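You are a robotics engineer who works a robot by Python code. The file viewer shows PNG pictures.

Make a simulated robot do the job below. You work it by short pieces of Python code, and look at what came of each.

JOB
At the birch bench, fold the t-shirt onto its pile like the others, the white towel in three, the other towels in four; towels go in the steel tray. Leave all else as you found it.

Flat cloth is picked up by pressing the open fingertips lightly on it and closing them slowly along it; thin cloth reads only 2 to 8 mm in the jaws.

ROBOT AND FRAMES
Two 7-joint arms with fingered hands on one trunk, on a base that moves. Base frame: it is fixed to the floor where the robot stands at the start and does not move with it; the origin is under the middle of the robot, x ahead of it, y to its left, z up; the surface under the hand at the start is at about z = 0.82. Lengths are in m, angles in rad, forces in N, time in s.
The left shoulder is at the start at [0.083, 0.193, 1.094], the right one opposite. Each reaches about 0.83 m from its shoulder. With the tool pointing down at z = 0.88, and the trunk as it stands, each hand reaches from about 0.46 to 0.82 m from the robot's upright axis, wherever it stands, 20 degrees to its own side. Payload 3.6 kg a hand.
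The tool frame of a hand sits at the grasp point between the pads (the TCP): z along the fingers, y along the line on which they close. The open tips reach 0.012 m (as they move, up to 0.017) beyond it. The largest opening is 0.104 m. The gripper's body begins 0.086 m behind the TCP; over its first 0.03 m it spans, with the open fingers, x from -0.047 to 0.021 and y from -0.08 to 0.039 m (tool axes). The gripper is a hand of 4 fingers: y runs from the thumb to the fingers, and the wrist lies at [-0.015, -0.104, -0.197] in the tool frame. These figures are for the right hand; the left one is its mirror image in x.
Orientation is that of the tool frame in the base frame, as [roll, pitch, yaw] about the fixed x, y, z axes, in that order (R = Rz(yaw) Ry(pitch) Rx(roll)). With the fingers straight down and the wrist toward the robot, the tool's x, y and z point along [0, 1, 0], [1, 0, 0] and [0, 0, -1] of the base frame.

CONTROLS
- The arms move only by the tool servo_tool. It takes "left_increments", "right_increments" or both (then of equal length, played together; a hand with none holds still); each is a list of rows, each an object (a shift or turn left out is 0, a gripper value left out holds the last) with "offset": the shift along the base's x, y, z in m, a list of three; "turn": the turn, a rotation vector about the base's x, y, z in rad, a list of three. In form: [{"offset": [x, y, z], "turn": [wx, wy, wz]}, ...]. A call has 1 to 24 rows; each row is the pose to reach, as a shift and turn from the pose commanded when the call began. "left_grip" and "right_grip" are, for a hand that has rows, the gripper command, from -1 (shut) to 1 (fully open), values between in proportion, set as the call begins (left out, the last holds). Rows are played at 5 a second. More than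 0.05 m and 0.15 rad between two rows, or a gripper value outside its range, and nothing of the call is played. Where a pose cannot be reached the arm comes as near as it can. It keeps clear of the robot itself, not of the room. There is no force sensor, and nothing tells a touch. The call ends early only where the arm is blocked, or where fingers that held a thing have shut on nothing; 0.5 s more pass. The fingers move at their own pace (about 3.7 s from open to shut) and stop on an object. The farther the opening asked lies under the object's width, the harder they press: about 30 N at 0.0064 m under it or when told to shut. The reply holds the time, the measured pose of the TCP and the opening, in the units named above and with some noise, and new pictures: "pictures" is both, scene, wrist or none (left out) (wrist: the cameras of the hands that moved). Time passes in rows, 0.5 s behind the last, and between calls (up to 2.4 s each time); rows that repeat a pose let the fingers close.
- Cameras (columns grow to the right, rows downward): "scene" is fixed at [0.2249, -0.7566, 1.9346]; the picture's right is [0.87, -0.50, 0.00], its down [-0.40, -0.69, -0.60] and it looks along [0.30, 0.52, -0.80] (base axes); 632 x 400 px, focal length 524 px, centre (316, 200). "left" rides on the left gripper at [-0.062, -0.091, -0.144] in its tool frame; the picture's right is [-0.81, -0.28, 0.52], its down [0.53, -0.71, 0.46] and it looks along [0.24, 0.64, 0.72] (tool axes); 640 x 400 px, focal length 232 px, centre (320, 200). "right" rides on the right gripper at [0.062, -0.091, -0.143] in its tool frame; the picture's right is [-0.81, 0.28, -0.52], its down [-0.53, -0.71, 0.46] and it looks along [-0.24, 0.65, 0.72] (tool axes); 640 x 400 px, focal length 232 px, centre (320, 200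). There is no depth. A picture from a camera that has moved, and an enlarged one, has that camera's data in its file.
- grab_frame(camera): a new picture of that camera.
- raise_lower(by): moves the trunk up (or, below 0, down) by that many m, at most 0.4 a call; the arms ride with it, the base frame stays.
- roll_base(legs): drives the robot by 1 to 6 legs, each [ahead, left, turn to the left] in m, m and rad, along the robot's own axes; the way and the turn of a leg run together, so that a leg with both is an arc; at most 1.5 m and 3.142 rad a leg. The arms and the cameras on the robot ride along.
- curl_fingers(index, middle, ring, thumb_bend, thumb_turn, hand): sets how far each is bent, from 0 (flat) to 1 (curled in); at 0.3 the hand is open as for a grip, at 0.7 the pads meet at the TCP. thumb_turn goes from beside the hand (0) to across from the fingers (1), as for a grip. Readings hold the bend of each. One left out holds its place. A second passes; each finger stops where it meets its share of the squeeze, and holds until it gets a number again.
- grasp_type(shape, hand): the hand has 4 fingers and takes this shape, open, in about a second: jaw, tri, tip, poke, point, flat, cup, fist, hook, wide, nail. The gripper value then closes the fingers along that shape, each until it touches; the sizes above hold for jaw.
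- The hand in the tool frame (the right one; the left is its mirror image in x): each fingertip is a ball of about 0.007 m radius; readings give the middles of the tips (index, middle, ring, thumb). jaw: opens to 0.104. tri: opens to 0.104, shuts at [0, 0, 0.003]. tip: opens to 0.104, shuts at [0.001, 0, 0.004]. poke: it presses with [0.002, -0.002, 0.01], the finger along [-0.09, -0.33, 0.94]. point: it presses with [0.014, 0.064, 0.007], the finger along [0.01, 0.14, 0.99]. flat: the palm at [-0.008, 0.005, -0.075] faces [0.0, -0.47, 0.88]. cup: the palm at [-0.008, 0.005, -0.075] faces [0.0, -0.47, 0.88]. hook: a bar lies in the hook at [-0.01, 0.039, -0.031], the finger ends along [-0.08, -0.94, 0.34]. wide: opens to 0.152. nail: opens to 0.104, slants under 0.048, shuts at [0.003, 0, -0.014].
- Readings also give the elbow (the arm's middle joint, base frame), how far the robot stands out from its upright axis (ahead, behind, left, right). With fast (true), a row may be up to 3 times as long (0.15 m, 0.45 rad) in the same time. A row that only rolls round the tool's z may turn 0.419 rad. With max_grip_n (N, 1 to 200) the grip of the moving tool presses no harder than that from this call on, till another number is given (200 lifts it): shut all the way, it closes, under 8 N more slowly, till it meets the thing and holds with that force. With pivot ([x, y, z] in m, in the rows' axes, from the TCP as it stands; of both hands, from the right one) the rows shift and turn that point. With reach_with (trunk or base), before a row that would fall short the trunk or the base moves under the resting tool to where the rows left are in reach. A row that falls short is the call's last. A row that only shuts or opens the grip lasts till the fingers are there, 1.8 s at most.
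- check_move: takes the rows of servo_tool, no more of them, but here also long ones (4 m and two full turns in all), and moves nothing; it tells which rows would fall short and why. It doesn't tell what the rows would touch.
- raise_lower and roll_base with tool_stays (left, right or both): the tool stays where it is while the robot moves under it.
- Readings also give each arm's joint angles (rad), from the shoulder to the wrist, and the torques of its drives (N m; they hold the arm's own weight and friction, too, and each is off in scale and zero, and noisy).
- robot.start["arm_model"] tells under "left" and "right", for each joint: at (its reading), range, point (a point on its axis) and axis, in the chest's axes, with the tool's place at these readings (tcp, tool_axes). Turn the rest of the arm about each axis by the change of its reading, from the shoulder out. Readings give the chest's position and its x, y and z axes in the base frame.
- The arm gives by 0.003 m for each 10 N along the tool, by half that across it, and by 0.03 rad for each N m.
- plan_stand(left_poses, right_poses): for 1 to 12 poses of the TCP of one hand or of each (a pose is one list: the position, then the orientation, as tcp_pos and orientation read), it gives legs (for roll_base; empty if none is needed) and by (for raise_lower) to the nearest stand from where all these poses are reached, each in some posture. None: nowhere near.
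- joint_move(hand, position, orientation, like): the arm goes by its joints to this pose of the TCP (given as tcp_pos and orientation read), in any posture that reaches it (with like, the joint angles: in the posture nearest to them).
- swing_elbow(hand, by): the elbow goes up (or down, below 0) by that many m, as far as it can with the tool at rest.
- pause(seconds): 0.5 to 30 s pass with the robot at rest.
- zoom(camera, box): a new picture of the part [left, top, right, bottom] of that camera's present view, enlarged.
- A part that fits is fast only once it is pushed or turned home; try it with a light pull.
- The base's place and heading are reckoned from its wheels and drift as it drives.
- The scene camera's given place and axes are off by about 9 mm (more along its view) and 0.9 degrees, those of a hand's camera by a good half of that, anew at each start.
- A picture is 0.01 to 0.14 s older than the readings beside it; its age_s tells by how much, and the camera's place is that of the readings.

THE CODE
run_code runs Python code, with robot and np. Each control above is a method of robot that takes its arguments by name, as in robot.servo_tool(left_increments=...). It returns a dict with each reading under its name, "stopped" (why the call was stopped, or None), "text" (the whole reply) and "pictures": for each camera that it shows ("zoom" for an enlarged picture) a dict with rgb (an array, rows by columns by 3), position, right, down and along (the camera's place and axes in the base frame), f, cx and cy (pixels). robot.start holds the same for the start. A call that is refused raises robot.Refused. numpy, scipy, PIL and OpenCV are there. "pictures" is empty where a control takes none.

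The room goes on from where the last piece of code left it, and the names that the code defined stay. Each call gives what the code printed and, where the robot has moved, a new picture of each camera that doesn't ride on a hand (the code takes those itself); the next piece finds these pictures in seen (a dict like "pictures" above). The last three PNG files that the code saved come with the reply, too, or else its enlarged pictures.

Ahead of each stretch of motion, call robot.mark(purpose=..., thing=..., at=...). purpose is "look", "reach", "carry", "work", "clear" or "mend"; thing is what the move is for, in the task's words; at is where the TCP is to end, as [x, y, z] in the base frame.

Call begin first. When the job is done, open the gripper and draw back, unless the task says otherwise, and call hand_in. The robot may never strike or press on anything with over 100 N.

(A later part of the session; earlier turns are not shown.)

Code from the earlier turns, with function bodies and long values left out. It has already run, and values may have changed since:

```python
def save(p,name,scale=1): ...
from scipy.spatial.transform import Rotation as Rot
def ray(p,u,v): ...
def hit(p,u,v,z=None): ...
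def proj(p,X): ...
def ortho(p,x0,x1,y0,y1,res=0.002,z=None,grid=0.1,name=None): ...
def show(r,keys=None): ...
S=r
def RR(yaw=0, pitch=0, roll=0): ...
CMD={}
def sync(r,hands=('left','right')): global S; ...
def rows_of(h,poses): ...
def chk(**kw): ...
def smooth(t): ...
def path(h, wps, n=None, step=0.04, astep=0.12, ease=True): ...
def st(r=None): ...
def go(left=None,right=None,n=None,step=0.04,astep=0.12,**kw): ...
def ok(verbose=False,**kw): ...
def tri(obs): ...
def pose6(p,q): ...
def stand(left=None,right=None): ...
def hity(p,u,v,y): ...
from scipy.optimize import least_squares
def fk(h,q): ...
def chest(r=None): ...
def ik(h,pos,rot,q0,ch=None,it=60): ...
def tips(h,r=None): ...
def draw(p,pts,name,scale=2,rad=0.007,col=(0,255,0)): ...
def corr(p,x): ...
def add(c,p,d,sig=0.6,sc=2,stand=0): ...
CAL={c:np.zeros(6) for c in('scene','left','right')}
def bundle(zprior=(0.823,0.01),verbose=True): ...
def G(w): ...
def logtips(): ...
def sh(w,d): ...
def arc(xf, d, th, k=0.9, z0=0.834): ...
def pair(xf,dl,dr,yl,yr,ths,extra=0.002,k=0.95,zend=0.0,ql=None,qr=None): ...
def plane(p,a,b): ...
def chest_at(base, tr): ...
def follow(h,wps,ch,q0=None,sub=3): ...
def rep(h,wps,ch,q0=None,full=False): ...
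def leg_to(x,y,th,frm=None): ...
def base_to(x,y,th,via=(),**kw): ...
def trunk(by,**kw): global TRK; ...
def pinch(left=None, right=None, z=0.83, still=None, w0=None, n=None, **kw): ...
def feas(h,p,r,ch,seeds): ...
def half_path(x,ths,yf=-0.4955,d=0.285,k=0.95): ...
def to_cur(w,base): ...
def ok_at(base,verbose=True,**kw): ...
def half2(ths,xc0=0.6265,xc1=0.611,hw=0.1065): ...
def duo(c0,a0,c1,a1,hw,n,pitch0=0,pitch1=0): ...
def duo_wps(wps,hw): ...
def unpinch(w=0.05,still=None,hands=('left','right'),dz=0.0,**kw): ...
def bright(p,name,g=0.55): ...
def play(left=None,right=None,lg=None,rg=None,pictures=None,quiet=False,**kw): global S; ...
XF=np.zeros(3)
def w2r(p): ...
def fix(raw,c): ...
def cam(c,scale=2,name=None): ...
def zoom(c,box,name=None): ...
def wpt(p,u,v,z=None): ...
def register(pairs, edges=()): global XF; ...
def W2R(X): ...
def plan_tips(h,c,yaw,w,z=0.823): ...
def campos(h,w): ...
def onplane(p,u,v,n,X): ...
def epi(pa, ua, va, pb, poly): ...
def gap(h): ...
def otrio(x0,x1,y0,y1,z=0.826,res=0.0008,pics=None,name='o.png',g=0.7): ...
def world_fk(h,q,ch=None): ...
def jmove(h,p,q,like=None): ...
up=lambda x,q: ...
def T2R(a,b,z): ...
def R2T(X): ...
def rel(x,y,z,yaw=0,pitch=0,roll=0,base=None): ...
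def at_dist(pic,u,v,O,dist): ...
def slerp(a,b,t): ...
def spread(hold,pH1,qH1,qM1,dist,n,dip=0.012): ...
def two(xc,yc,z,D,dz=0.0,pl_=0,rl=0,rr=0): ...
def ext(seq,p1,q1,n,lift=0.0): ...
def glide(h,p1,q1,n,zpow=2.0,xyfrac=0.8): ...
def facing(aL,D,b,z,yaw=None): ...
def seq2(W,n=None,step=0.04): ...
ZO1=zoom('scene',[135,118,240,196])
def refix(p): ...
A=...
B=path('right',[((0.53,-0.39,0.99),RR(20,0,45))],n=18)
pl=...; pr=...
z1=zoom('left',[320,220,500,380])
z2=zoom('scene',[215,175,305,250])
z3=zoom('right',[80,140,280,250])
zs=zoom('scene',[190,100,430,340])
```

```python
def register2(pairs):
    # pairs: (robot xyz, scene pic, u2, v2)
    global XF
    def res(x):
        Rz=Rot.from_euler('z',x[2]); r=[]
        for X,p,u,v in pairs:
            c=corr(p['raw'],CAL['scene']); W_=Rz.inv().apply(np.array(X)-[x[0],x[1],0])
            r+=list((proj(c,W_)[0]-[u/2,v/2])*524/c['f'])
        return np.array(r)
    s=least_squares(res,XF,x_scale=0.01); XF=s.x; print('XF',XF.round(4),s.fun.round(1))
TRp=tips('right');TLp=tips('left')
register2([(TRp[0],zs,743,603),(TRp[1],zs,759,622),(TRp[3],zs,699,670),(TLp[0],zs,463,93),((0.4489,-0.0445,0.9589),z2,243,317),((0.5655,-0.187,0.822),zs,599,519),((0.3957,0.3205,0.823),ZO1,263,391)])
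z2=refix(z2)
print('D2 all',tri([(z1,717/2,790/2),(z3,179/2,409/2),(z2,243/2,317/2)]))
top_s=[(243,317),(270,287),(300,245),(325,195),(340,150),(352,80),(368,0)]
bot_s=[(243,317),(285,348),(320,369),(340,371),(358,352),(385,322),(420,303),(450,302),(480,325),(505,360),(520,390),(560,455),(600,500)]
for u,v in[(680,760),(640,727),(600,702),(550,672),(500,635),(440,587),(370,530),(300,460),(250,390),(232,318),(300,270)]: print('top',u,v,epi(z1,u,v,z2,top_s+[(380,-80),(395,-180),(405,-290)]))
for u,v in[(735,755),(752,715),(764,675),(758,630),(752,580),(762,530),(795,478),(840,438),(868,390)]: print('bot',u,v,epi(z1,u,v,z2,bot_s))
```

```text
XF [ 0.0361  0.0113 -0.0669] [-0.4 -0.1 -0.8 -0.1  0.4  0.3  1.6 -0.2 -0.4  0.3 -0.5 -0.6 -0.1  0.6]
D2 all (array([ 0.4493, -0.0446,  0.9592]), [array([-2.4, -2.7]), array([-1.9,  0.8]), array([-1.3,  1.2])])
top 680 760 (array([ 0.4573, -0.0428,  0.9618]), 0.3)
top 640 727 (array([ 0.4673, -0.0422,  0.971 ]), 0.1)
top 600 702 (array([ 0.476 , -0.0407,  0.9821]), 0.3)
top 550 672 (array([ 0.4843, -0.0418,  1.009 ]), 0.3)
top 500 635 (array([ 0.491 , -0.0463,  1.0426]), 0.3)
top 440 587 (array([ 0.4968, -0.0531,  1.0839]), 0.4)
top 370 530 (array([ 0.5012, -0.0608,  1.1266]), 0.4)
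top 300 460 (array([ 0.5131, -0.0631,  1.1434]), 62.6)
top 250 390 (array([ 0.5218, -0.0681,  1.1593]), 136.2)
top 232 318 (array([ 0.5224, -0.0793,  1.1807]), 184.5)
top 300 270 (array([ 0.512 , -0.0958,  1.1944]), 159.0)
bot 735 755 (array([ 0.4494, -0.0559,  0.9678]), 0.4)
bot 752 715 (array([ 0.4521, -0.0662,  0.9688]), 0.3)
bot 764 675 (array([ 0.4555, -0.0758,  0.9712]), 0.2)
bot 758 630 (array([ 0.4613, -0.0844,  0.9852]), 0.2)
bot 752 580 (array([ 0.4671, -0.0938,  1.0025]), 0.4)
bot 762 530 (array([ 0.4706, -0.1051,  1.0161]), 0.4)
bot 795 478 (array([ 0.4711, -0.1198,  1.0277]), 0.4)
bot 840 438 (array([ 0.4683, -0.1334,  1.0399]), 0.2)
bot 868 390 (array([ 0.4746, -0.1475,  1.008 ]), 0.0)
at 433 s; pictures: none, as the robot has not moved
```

```python
def frame(z,y):
    z=np.array(z,float);z/=np.linalg.norm(z);y=np.array(y,float);y-=z*(y@z);y/=np.linalg.norm(y)
    return Rot.from_matrix(np.c_[np.cross(y,z),y,z])
def dirv(b,e): b,e=np.radians([b,e]); return np.array([np.cos(b)*np.cos(e),np.sin(b)*np.cos(e),np.sin(e)])
D2=np.array([0.449,-0.0446,0.959]);H0=CMD['left'][0].copy()
et=np.array([0.83,0.1,0.55]);es=np.array([0.18,-0.92,0.36]);nA=np.array([-0.54,0.2,0.78])
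print([np.round(j['range'],2) for j in robot.start['arm_model']['right']['joints']] if 'joints' in robot.start['arm_model']['right'] else robot.start['arm_model']['right'].keys())
ch=chest()
for H in[(0.62,-0.10),(0.66,-0.15),(0.66,-0.22),(0.70,-0.15)]:
  for yw in(30,45,60):
    H1=np.array([H[0],H[1],1.215]);Rz=Rot.from_euler('z',yw+20,degrees=True)
    A=path('left',[(H1,RR(yw))],n=8); oL=follow('left',A,ch)
    c=H1+Rz.apply(D2+0.02*et+0.02*es-H0)
    b=-79+yw+20+15
    q=frame(dirv(b,-10),Rz.apply(nA)); B=path('right',[(c-0.08*dirv(b,-10),q),(c,q)],n=10); oR=follow('right',B,ch)
    print(H,yw,'L %.3f'%max(e for e,_,_ in oL),np.round(oL[-1][1],2),'| R',c.round(2),b,'%.3f'%max(e for e,_,_ in oR),np.round(oR[-1][1],2),np.round(oR[-1][2],2))
```

```text
dict_keys(['at', 'range', 'point', 'axis', 'slides', 'tcp', 'tool_axes'])
(0.62, -0.1) 30 L 0.000 [ 2.2   0.66 -1.28  1.66  1.11 -1.94  1.38] | R [ 0.54 -0.13  0.98] -14 0.005 [ 1.03 -0.4  -1.57  0.91 -1.25 -1.96  2.2 ] [ 0.27 -0.31  1.  ]
(0.62, -0.1) 45 L 0.000 [ 2.31  0.59 -1.44  1.57  1.18 -2.01  1.63] | R [ 0.55 -0.15  0.98] 1 0.000 [ 0.85 -0.16 -1.34  1.26 -1.56 -1.57  2.17] [ 0.24 -0.38  0.95]
(0.62, -0.1) 60 L 0.000 [ 2.45  0.51 -1.67  1.46  1.35 -2.01  1.88] | R [ 0.57 -0.16  0.98] 16 0.000 [ 0.69 -0.01 -1.1   1.48 -1.72 -1.1   2.27] [ 0.2  -0.43  0.93]
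(0.66, -0.15) 30 L 0.000 [ 2.22  0.46 -1.32  1.41  1.06 -1.89  1.35] | R [ 0.58 -0.18  0.98] -14 0.000 [ 1.   -0.28 -1.39  0.98 -1.38 -1.82  2.2 ] [ 0.27 -0.35  0.99]
(0.66, -0.15) 45 L 0.000 [ 2.23  0.37 -1.36  1.3   1.04 -2.01  1.55] | R [ 0.59 -0.2   0.98] 1 0.000 [ 0.87 -0.05 -1.24  1.33 -1.54 -1.46  2.2 ] [ 0.25 -0.42  0.95]
(0.66, -0.15) 60 L 0.000 [ 2.36  0.29 -1.59  1.14  1.23 -2.01  1.77] | R [ 0.61 -0.21  0.98] 16 0.000 [ 0.68  0.04 -0.93  1.49 -1.76 -0.94  2.35] [ 0.2  -0.45  0.93]
(0.66, -0.22) 30 L 0.000 [ 2.24  0.27 -1.35  1.28  1.06 -1.89  1.42] | R [ 0.58 -0.25  0.98] -14 0.000 [ 0.95 -0.04 -1.33  1.3  -1.43 -1.77  2.13] [ 0.27 -0.42  0.96]
(0.66, -0.22) 45 L 0.000 [ 2.25  0.17 -1.38  1.13  1.04 -2.    1.59] | R [ 0.59 -0.27  0.98] 1 0.000 [ 0.78  0.13 -1.13  1.53 -1.56 -1.36  2.2 ] [ 0.23 -0.47  0.94]
(0.66, -0.22) 60 L 0.000 [ 2.36  0.07 -1.6   0.94  1.24 -2.01  1.79] | R [ 0.61 -0.28  0.98] 16 0.000 [ 0.54  0.13 -0.71  1.64 -1.86 -0.74  2.43] [ 0.16 -0.48  0.92]
(0.7, -0.15) 30 L 0.000 [ 2.22  0.38 -1.34  1.18  1.01 -1.8   1.23] | R [ 0.62 -0.18  0.98] -14 0.000 [ 1.08 -0.36 -1.35  0.77 -1.32 -1.75  2.32] [ 0.29 -0.33  1.01]
(0.7, -0.15) 45 L 0.000 [ 2.24  0.28 -1.38  1.05  0.98 -1.9   1.42] | R [ 0.63 -0.2   0.98] 1 0.000 [ 0.95 -0.1  -1.2   1.17 -1.51 -1.41  2.28] [ 0.27 -0.4   0.97]
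(0.7, -0.15) 60 L 0.000 [ 2.26  0.16 -1.41  0.84  0.96 -1.99  1.56] | R [ 0.65 -0.21  0.98] 16 0.000 [ 0.76 -0.01 -0.87  1.35 -1.8  -0.89  2.43] [ 0.23 -0.43  0.94]
at 433 s; pictures: none, as the robot has not moved
```

```python
print(np.round(robot.start['arm_model']['right']['range'],2).tolist())
H1=np.array([0.645,-0.19,1.215]);qH=RR(50,18);Rz=Rot.from_euler('z',70,degrees=True)
c=H1+Rz.apply(D2+0.02*et+0.02*es-H0); zt=dirv(10,-22); qg=frame(zt,Rz.apply(nA)); print(c.round(3),qg.as_matrix().T.round(2))
pre=c-0.10*zt+[0,-0.035,0.0]
n=16
A=path('left',[((0.59,-0.14,1.228),RR(15,9)),(H1,qH)],n=n)
B=path('right',[((0.49,-0.36,1.02),slerp(CMD['right'][1],qg,0.5)),(pre,qg)],n=n)
print(rep('left',A[1::2],ch,full=True)); print(rep('right',B,ch,full=True))
print(ok(True,left=A,right=B))
```

```text
[[-1.15, 2.97], [-0.4, 2.57], [-2.57, 2.57], [0.03, 2.51], [-2.86, 2.86], [-2.01, 2.01], [-3.0, 3.0]]
[ 0.584 -0.243  0.977] [[ 0.06  0.86  0.51]
 [ 0.4  -0.49  0.77]
 [ 0.91  0.16 -0.37]]
    [ 0.55 -0.11  1.22] 0.000 [ 2.14  0.92 -1.12  2.    1.35 -1.65  0.88] [0.34 0.15 1.27]
    [ 0.56 -0.12  1.22] 0.000 [ 2.16  0.85 -1.16  1.99  1.25 -1.72  1.04] [0.35 0.14 1.28]
    [ 0.58 -0.13  1.22] 0.000 [ 2.19  0.78 -1.2   1.96  1.15 -1.8   1.2 ] [0.37 0.12 1.28]
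    [ 0.59 -0.14  1.23] 0.000 [ 2.21  0.69 -1.25  1.92  1.07 -1.88  1.35] [0.38 0.09 1.29]
    [ 0.6  -0.15  1.22] 0.000 [ 2.22  0.58 -1.31  1.84  1.   -1.96  1.47] [0.4  0.06 1.3 ]
    [ 0.62 -0.17  1.22] 0.000 [ 2.28  0.48 -1.43  1.73  0.98 -2.01  1.61] [0.4  0.03 1.31]
    [ 0.63 -0.18  1.22] 0.000 [ 2.36  0.36 -1.58  1.59  1.03 -2.01  1.76] [ 0.41 -0.    1.34]
    [ 0.64 -0.19  1.22] 0.000 [ 2.41  0.23 -1.72  1.41  1.1  -2.01  1.87] [ 0.41 -0.04  1.35]
ok ok ok ok ok ok ok ok
    [ 0.52 -0.39  0.99] 0.000 [ 1.59  1.13 -1.43  1.93  1.81 -0.5   0.41] [ 0.23 -0.73  1.17]
    [ 0.52 -0.38  1.  ] 0.000 [ 1.61  1.17 -1.49  2.04  1.52 -0.4   0.69] [ 0.22 -0.74  1.17]
    [ 0.52 -0.38  1.  ] 0.000 [ 1.56  1.2  -1.46  2.13  1.11 -0.37  1.06] [ 0.21 -0.74  1.17]
    [ 0.51 -0.38  1.  ] 0.000 [ 1.42  1.22 -1.33  2.22  0.74 -0.43  1.37] [ 0.2  -0.74  1.16]
    [ 0.5  -0.37  1.01] 0.000 [ 1.29  1.21 -1.22  2.31  0.46 -0.52  1.59] [ 0.19 -0.74  1.15]
    [ 0.5  -0.37  1.01] 0.000 [ 1.17  1.2  -1.14  2.38  0.23 -0.62  1.74] [ 0.19 -0.74  1.13]
    [ 0.5  -0.36  1.02] 0.000 [ 1.09  1.17 -1.1   2.45  0.04 -0.74  1.84] [ 0.18 -0.73  1.12]
    [ 0.49 -0.36  1.02] 0.000 [ 1.02  1.13 -1.09  2.5  -0.12 -0.87  1.89] [ 0.18 -0.73  1.1 ]
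    [ 0.49 -0.35  1.02] 0.000 [ 0.96  1.04 -1.1   2.51 -0.27 -1.    1.9 ] [ 0.19 -0.71  1.08]
    [ 0.49 -0.34  1.02] 0.001 [ 0.91  0.95 -1.12  2.51 -0.42 -1.11  1.89] [ 0.19 -0.7   1.05]
    [ 0.49 -0.34  1.02] 0.000 [ 0.87  0.86 -1.15  2.5  -0.58 -1.2   1.87] [ 0.2  -0.68  1.03]
    [ 0.49 -0.33  1.02] 0.000 [ 0.83  0.77 -1.18  2.46 -0.72 -1.28  1.86] [ 0.2  -0.65  1.01]
    [ 0.49 -0.32  1.02] 0.000 [ 0.8   0.68 -1.22  2.41 -0.87 -1.35  1.84] [ 0.2  -0.63  0.99]
    [ 0.49 -0.31  1.02] 0.000 [ 0.78  0.59 -1.25  2.35 -1.01 -1.4   1.84] [ 0.2  -0.61  0.97]
    [ 0.49 -0.3   1.02] 0.000 [ 0.76  0.51 -1.28  2.28 -1.14 -1.45  1.84] [ 0.2  -0.59  0.96]
    [ 0.49 -0.29  1.01] 0.000 [ 0.75  0.44 -1.3   2.2  -1.25 -1.5   1.86] [ 0.2  -0.56  0.95]
ok ok ok ok ok ok ok ok ok ok ok ok ok ok ok ok
True
at 433 s; pictures: scene
```

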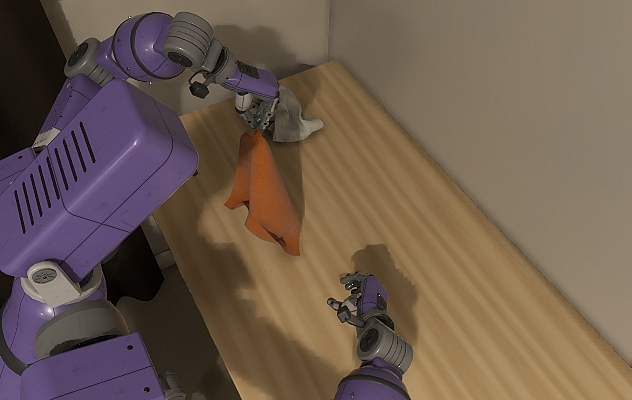

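```python
H1=np.array([0.668,-0.19,1.215]);qH=RR(50,10,-10)
c=H1+Rz.apply(D2+0.02*et+0.02*es-H0); pre=c-0.10*zt+[0,-0.03,0.0]
A=path('left',[((0.60,-0.14,1.228),RR(15,5,-5)),(H1,qH)],n=n)
B=path('right',[((0.525,-0.37,1.02),slerp(CMD['right'][1],qg,0.5)),(pre,qg)],n=n)
print(rep('left',A[1::4],ch,full=True)); print(rep('right',B[1::4],ch,full=True))
if ok(True,left=A,right=B):
    robot.mark(purpose='reach',thing='orange towel',at=[float(x) for x in c])
    r=play(A,B,rg=G(0.048)); print(gap('left'),S['right_joint angles'],S['left_joint angles'])
```

```text
[ 0.55 -0.11  1.22] 0.000 [ 2.13  0.93 -1.11  1.97  1.37 -1.64  0.87] [0.34 0.15 1.27]
    [ 0.58 -0.13  1.22] 0.000 [ 2.17  0.79 -1.18  1.91  1.2  -1.74  1.18] [0.37 0.12 1.28]
    [ 0.62 -0.15  1.22] 0.000 [ 2.19  0.63 -1.26  1.79  1.05 -1.86  1.46] [0.39 0.08 1.29]
    [ 0.65 -0.18  1.22] 0.000 [ 2.2   0.43 -1.34  1.58  0.92 -1.97  1.7 ] [0.41 0.02 1.3 ]
ok ok ok ok
    [ 0.53 -0.38  1.  ] 0.000 [ 1.63  1.16 -1.49  2.    1.58 -0.4   0.63] [ 0.23 -0.73  1.17]
    [ 0.53 -0.38  1.01] 0.000 [ 1.26  1.17 -1.19  2.29  0.3  -0.57  1.7 ] [ 0.2  -0.73  1.14]
    [ 0.52 -0.35  1.02] 0.000 [ 0.98  0.94 -1.1   2.42 -0.35 -1.04  1.9 ] [ 0.21 -0.7   1.06]
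    [ 0.52 -0.31  1.02] 0.000 [ 0.83  0.58 -1.22  2.29 -0.95 -1.37  1.86] [ 0.21 -0.61  0.98]
ok ok ok ok
left [0.6672, -0.1895, 1.2147] err mm [-0.8  0.5 -0.3] ang 0.009 w 0.0 elbow [0.404, -0.012, 1.348]
right [0.5156, -0.2892, 1.0147] err mm [-0.2  0.1  0. ] ang 0.002 w 0.0457 elbow [0.217, -0.559, 0.955]
t 436.8 base [0.0523, -0.2574, -0.061] chest [0.0909, -0.2578, 1.232]
[0.0142 0.0113 0.012  0.0073] [0.806, 0.415, -1.29, 2.135, -1.201, -1.484, 1.883] [2.396, 0.323, -1.677, 1.428, 1.129, -1.84, 1.918]
at 437 s; pictures: scene
```

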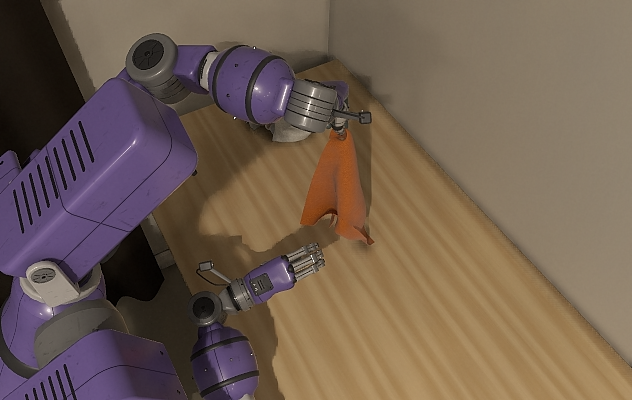

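```python
pl=cam('left',0); bright(pl,'a.png',0.7); pr=cam('right',0); bright(pr,'b.png',0.7); zs=zoom('scene',[240,120,480,320]); bright(zs,'c.png',0.7)
```

```text
at 440 s; pictures: a.png, b.png, c.png
```

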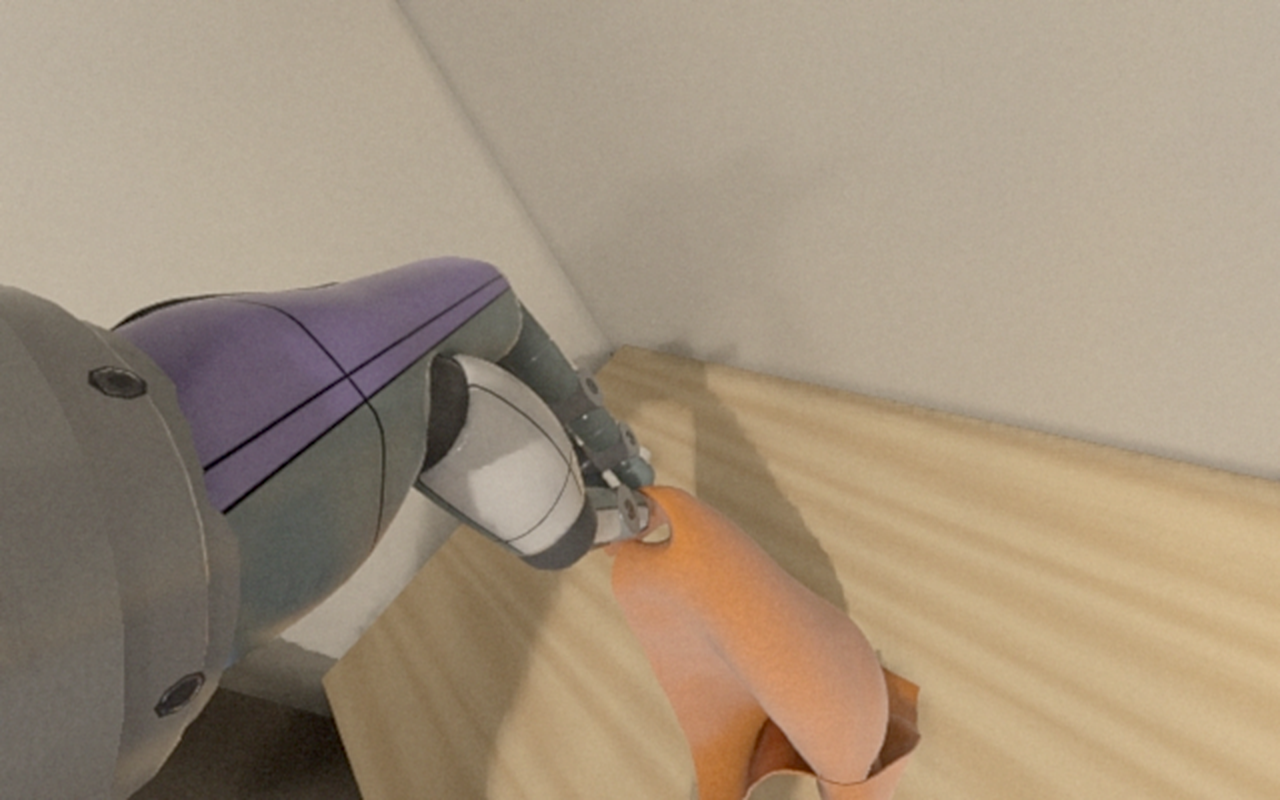

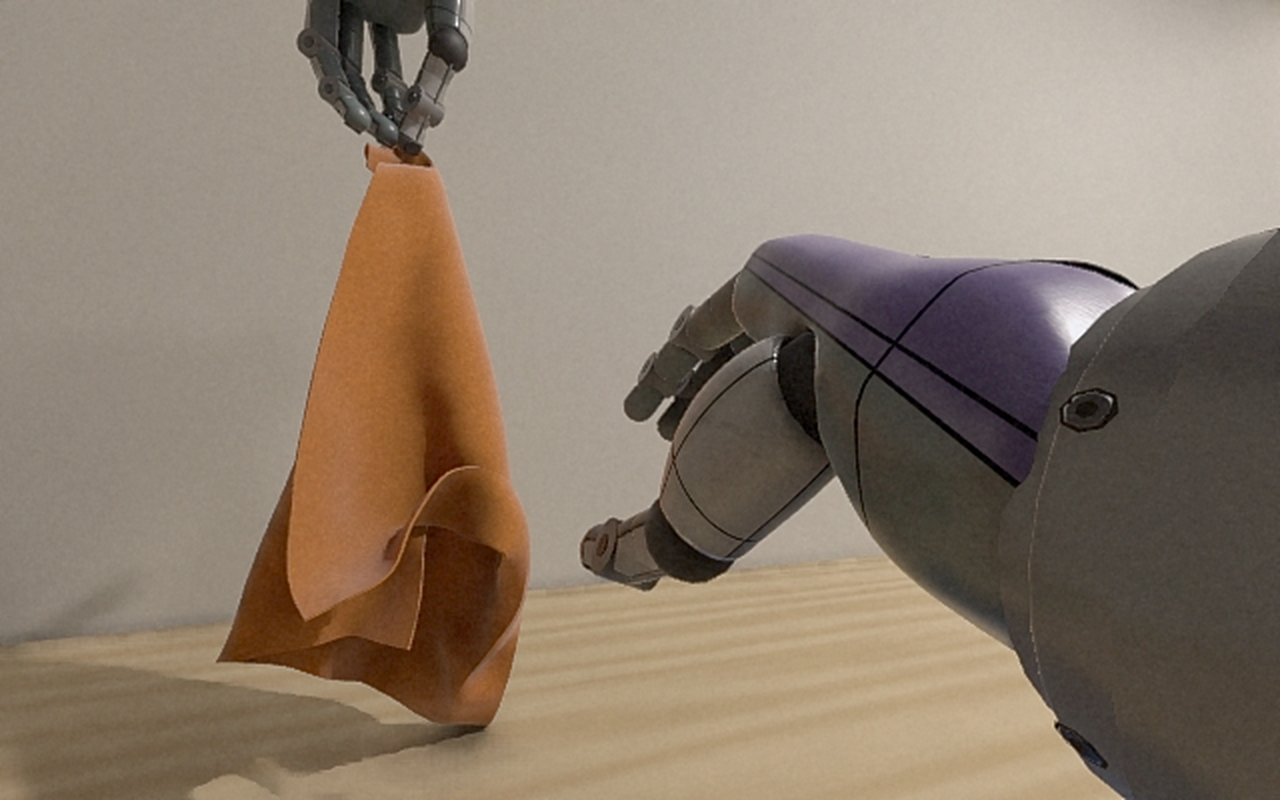

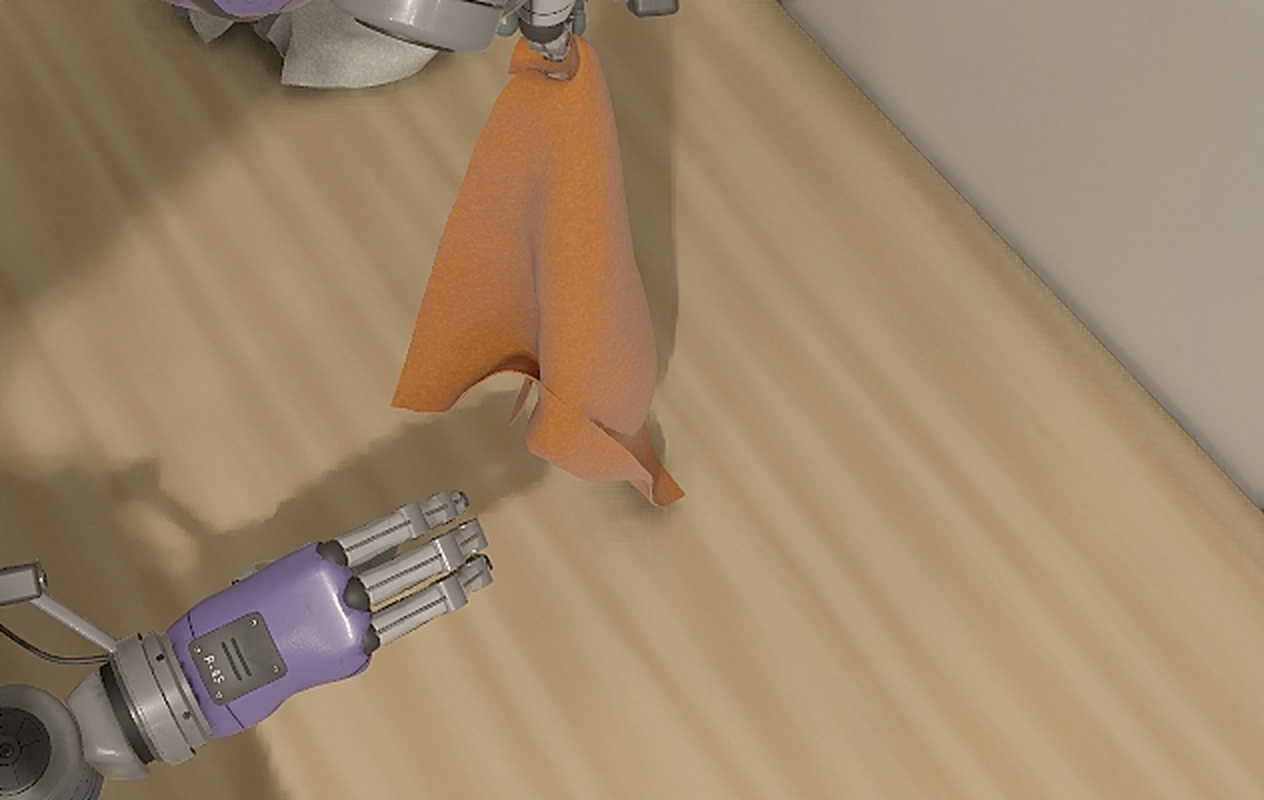

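```python
z3=zoom('right',[100,200,290,340]); bright(z3,'a.png',0.7)
z2=zoom('scene',[280,180,370,250]); bright(z2,'b.png',0.7)
print(tri([(pr,305/2,621/2),(zs,391/2,406/2)]))
```

```text
(array([ 0.5721, -0.1796,  0.9568]), [array([3. , 1.1]), array([-1. , -1.7])])
at 440 s; pictures: a.png, b.png
```

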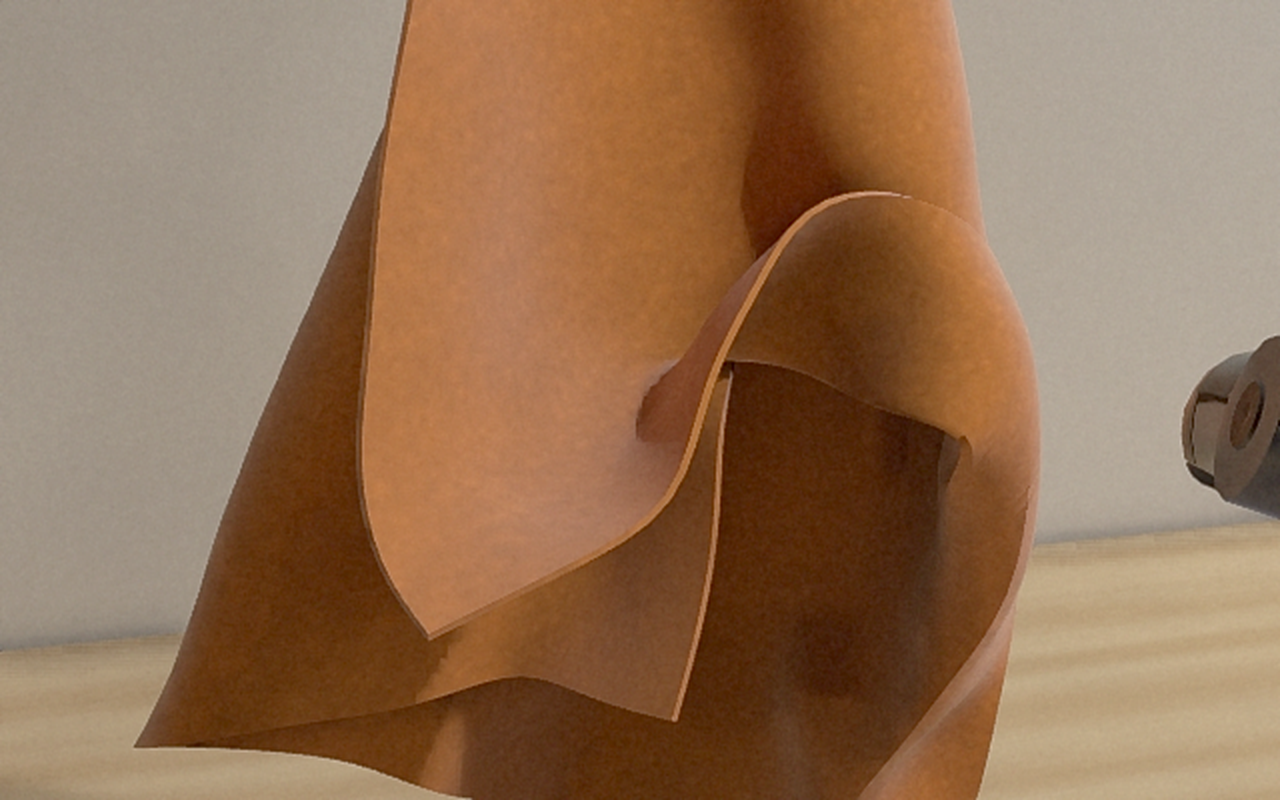

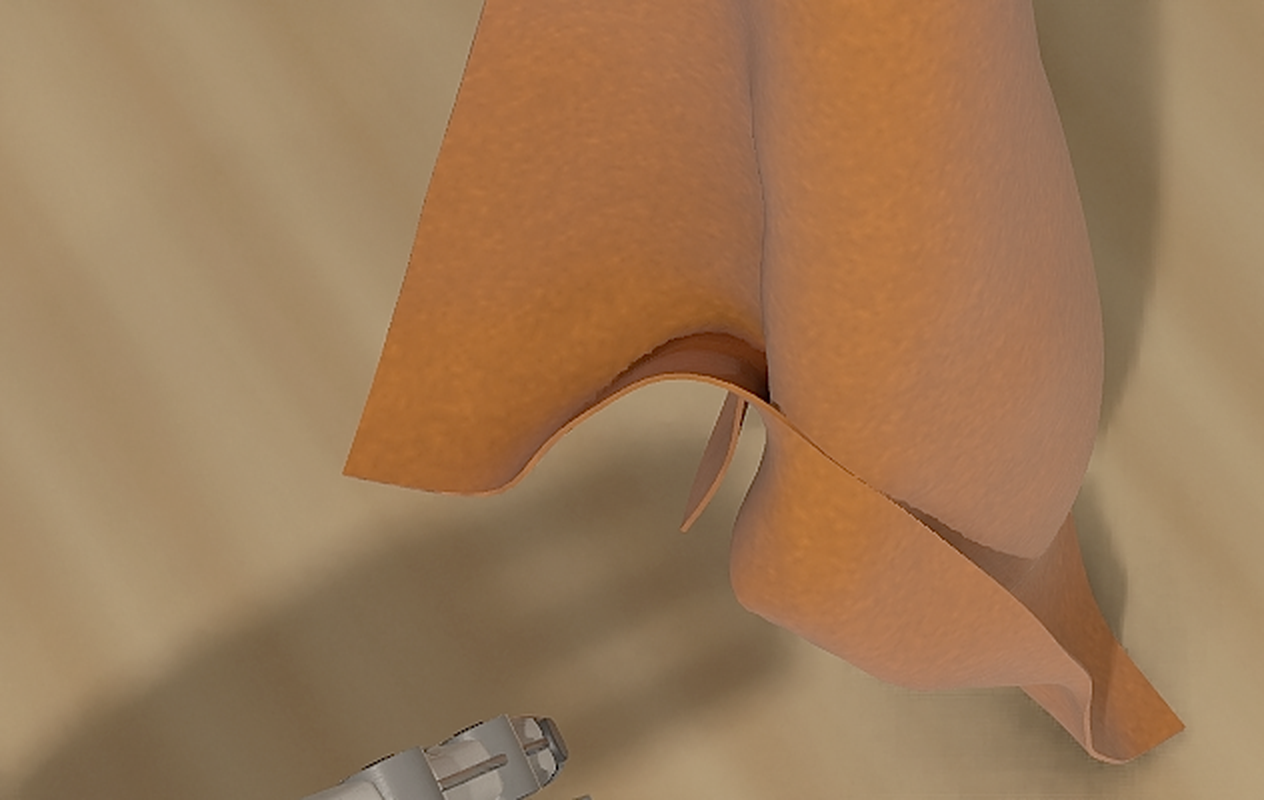

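```python
C0,rs=tri([(z3,429/2,637/2),(z2,343/2,474/2)]);print('D2',C0,rs)
print('D4',tri([(z3,674/2,720/2),(z2,683/2,531/2)]))
top_s=[(343,474),(370,385),(400,290),(440,160),(485,0)]
bot_s=[(343,474),(400,486),(470,495),(500,490),(525,470),(560,430),(620,392),(680,375),(730,385),(780,410)]
TP=[];BP=[]
for u,v in[(400,592),(375,545),(362,495),(359,430),(365,330),(375,200)]: X=epi(z3,u,v,z2,top_s);TP.append(X[0]);print('top',X,np.linalg.norm(X[0]-C0).round(3))
for u,v in[(490,605),(560,572),(625,540),(665,503),(695,440),(725,355),(770,260),(830,203)]: X=epi(z3,u,v,z2,bot_s);BP.append(X[0]);print('side',X,np.linalg.norm(X[0]-C0).round(3))
et=(TP[1]-C0)/np.linalg.norm(TP[1]-C0);es=(BP[1]-C0)/np.linalg.norm(BP[1]-C0);nA=np.cross(es,et);nA/=np.linalg.norm(nA);print(et.round(2),es.round(2),nA.round(2),np.degrees(np.arccos(et@es)))
print(CMD['right'][1].as_matrix().T.round(2))
```

```text
D2 [ 0.5718 -0.1815  0.9565] [array([1.2, 0.5]), array([-0.4, -0.7])]
D4 (array([ 0.6373, -0.2088,  0.9159]), [array([1.1, 0.6]), array([-0.4, -1.1])])
top (array([ 0.5789, -0.1764,  0.961 ]), 0.4) 0.01
top (array([ 0.5851, -0.1719,  0.966 ]), 0.5) 0.019
top (array([ 0.5901, -0.1689,  0.9719]), 0.7) 0.027
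top (array([ 0.5945, -0.167 ,  0.9802]), 0.5) 0.036
top (array([ 0.5999, -0.1657,  0.9939]), 1.1) 0.049
top (array([ 0.6068, -0.1644,  1.0129]), 1.1) 0.069
side (array([ 0.5745, -0.1876,  0.9591]), 0.2) 0.007
side (array([ 0.5801, -0.1951,  0.9608]), 0.4) 0.017
side (array([ 0.6043, -0.2014,  0.9579]), 0.2) 0.038
side (array([ 0.5899, -0.2077,  0.9666]), 0.2) 0.033
side (array([ 0.5964, -0.2112,  0.9743]), 0.2) 0.042
side (array([ 0.6294, -0.2144,  0.9824]), 0.0) 0.071
side (array([ 0.5632, -0.2209,  1.0053]), 0.6) 0.063
side (array([ 0.5636, -0.2286,  1.0131]), 0.4) 0.074
[0.7  0.51 0.5 ] [ 0.5  -0.82  0.26] [-0.55 -0.07  0.83] 86.20941972688695
[[ 0.06  0.86  0.51]
 [ 0.4  -0.49  0.77]
 [ 0.91  0.16 -0.37]]
at 440 s; pictures: none, as the robot has not moved
```

```python
zt=dirv(-4,-14); qg=frame(zt,[0.2,-0.18,0.94]); c=np.array([0.5925,-0.187,0.967])
p0,q0=CMD['right']
B=path('right',[((0.518,-0.235,0.988),slerp(q0,qg,0.65)),((0.532,-0.192,0.971),qg)],n=6)+[(np.array([x,-0.187-0.003*(0.5925-x)/0.05,0.967]),qg) for x in(0.552,0.57,0.584)]+[(c,qg)]
print(rep('right',B,chest(),full=True))
if ok(True,right=B):
    robot.mark(purpose='reach',thing='orange towel',at=[float(x) for x in c])
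    r=play(None,B)
    z3=zoom('right',[220,150,420,330]); bright(z3,'a.png',0.7); z2=zoom('scene',[280,180,370,250]); bright(z2,'b.png',0.7)
```

```text
[ 0.52 -0.28  1.01] 0.000 [ 0.81  0.36 -1.32  2.06 -1.26 -1.5   1.85] [ 0.22 -0.54  0.95]
    [ 0.52 -0.26  1.  ] 0.000 [ 0.82  0.32 -1.35  1.98 -1.32 -1.51  1.83] [ 0.22 -0.53  0.95]
    [ 0.52 -0.25  0.99] 0.000 [ 0.83  0.27 -1.38  1.9  -1.37 -1.52  1.8 ] [ 0.23 -0.51  0.95]
    [ 0.52 -0.23  0.99] 0.000 [ 0.83  0.22 -1.4   1.82 -1.42 -1.53  1.78] [ 0.23 -0.5   0.94]
    [ 0.53 -0.21  0.98] 0.000 [ 0.85  0.14 -1.42  1.69 -1.46 -1.54  1.78] [ 0.24 -0.48  0.94]
    [ 0.53 -0.19  0.97] 0.000 [ 0.87  0.07 -1.44  1.56 -1.49 -1.55  1.77] [ 0.24 -0.45  0.95]
    [ 0.55 -0.19  0.97] 0.000 [ 0.89  0.04 -1.42  1.48 -1.47 -1.52  1.82] [ 0.25 -0.45  0.95]
    [ 0.57 -0.19  0.97] 0.000 [ 0.92  0.03 -1.4   1.43 -1.45 -1.5   1.85] [ 0.26 -0.44  0.96]
    [ 0.58 -0.19  0.97] 0.000 [ 0.94  0.01 -1.39  1.38 -1.44 -1.48  1.87] [ 0.26 -0.44  0.96]
    [ 0.59 -0.19  0.97] 0.000 [ 0.95  0.   -1.38  1.35 -1.43 -1.46  1.89] [ 0.27 -0.43  0.96]
ok ok ok ok ok ok ok ok ok ok
left [0.6677, -0.1898, 1.2154] err mm [-0.3  0.2  0.4] ang 0.004 w 0.0 elbow [0.404, -0.012, 1.347]
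right [0.5926, -0.1862, 0.9665] err mm [ 0.1  0.8 -0.5] ang 0.005 w 0.0457 elbow [0.269, -0.433, 0.961]
t 442.6 base [0.0523, -0.2574, -0.061] chest [0.0916, -0.2577, 1.2306]
at 443 s; pictures: scene, a.png, b.png
```

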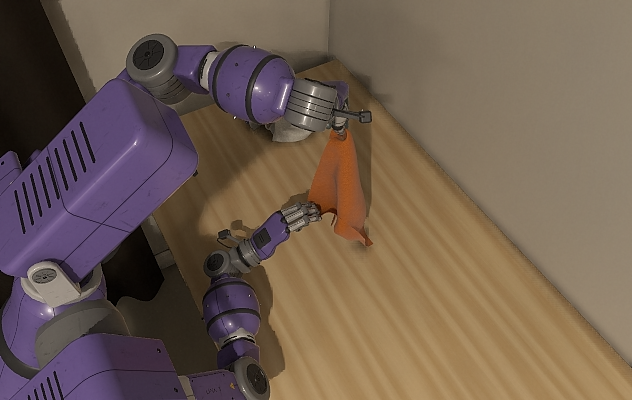

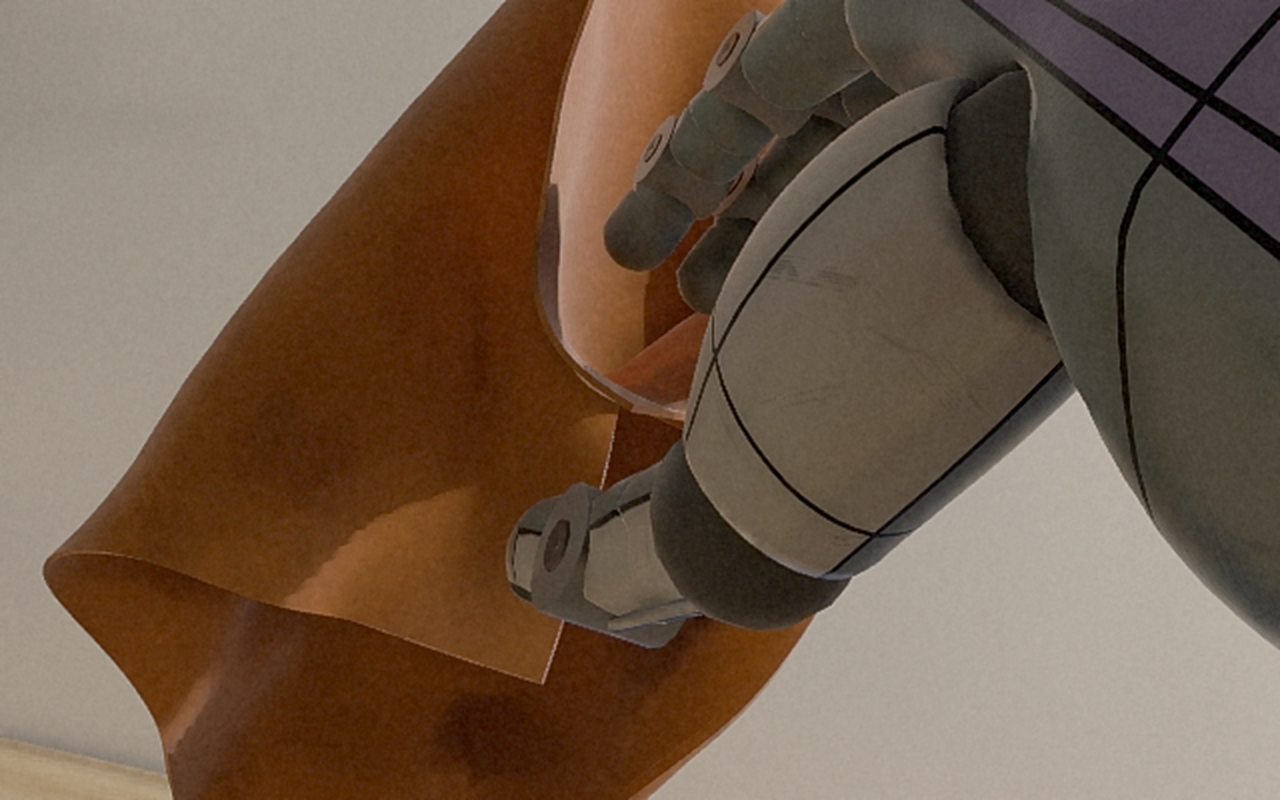

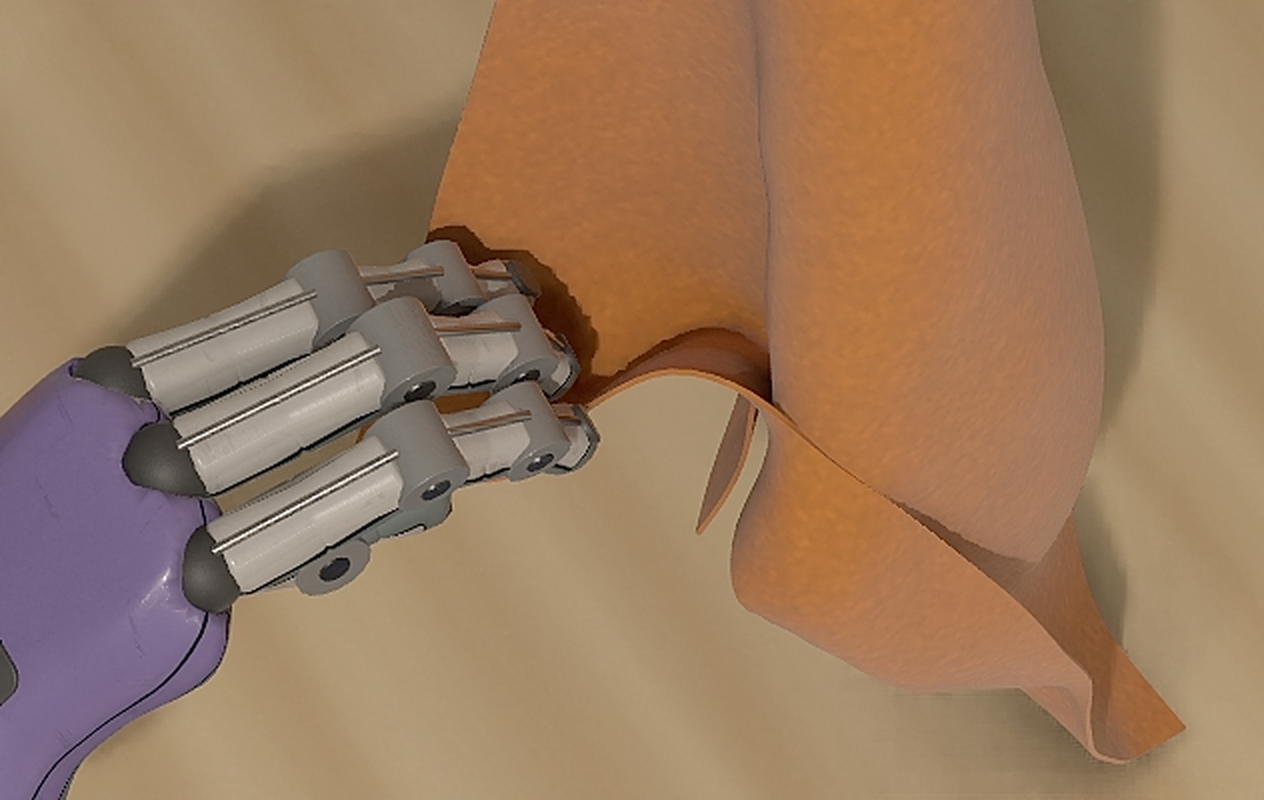

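```python
p0,q0=CMD['right']
B=[(p0+np.array([0.003,0,-0.001])*min(1,k/6),q0) for k in range(1,11)]
r=play(None,B,rg=-1,max_grip_n=15); print(gap('right'),S['right_fingertips'])
z3=zoom('right',[240,170,400,300]); bright(z3,'a.png',0.6); z2=zoom('scene',[280,180,370,250]); bright(z2,'b.png',0.7); pl=cam('left',0); bright(pl,'c.png',0.7)
```

```text
left [0.6677, -0.1899, 1.2154] err mm [-0.3  0.1  0.4] ang 0.004 w 0.0 elbow [0.404, -0.012, 1.347]
right [0.595, -0.1867, 0.9661] err mm [-0.5  0.3  0.1] ang 0.005 w 0.0 elbow [0.27, -0.433, 0.961]
t 446.9 base [0.0523, -0.2574, -0.061] chest [0.0915, -0.2578, 1.2306]
[0.0128 0.013  0.0122 0.0093] [[0.0021, 0.0048, 0.004], [-0.0106, 0.0019, 0.0038], [-0.0269, 0.0001, -0.0004], [-0.0016, -0.0074, 0.0043]]
at 449 s; pictures: scene, a.png, b.png, c.png
```

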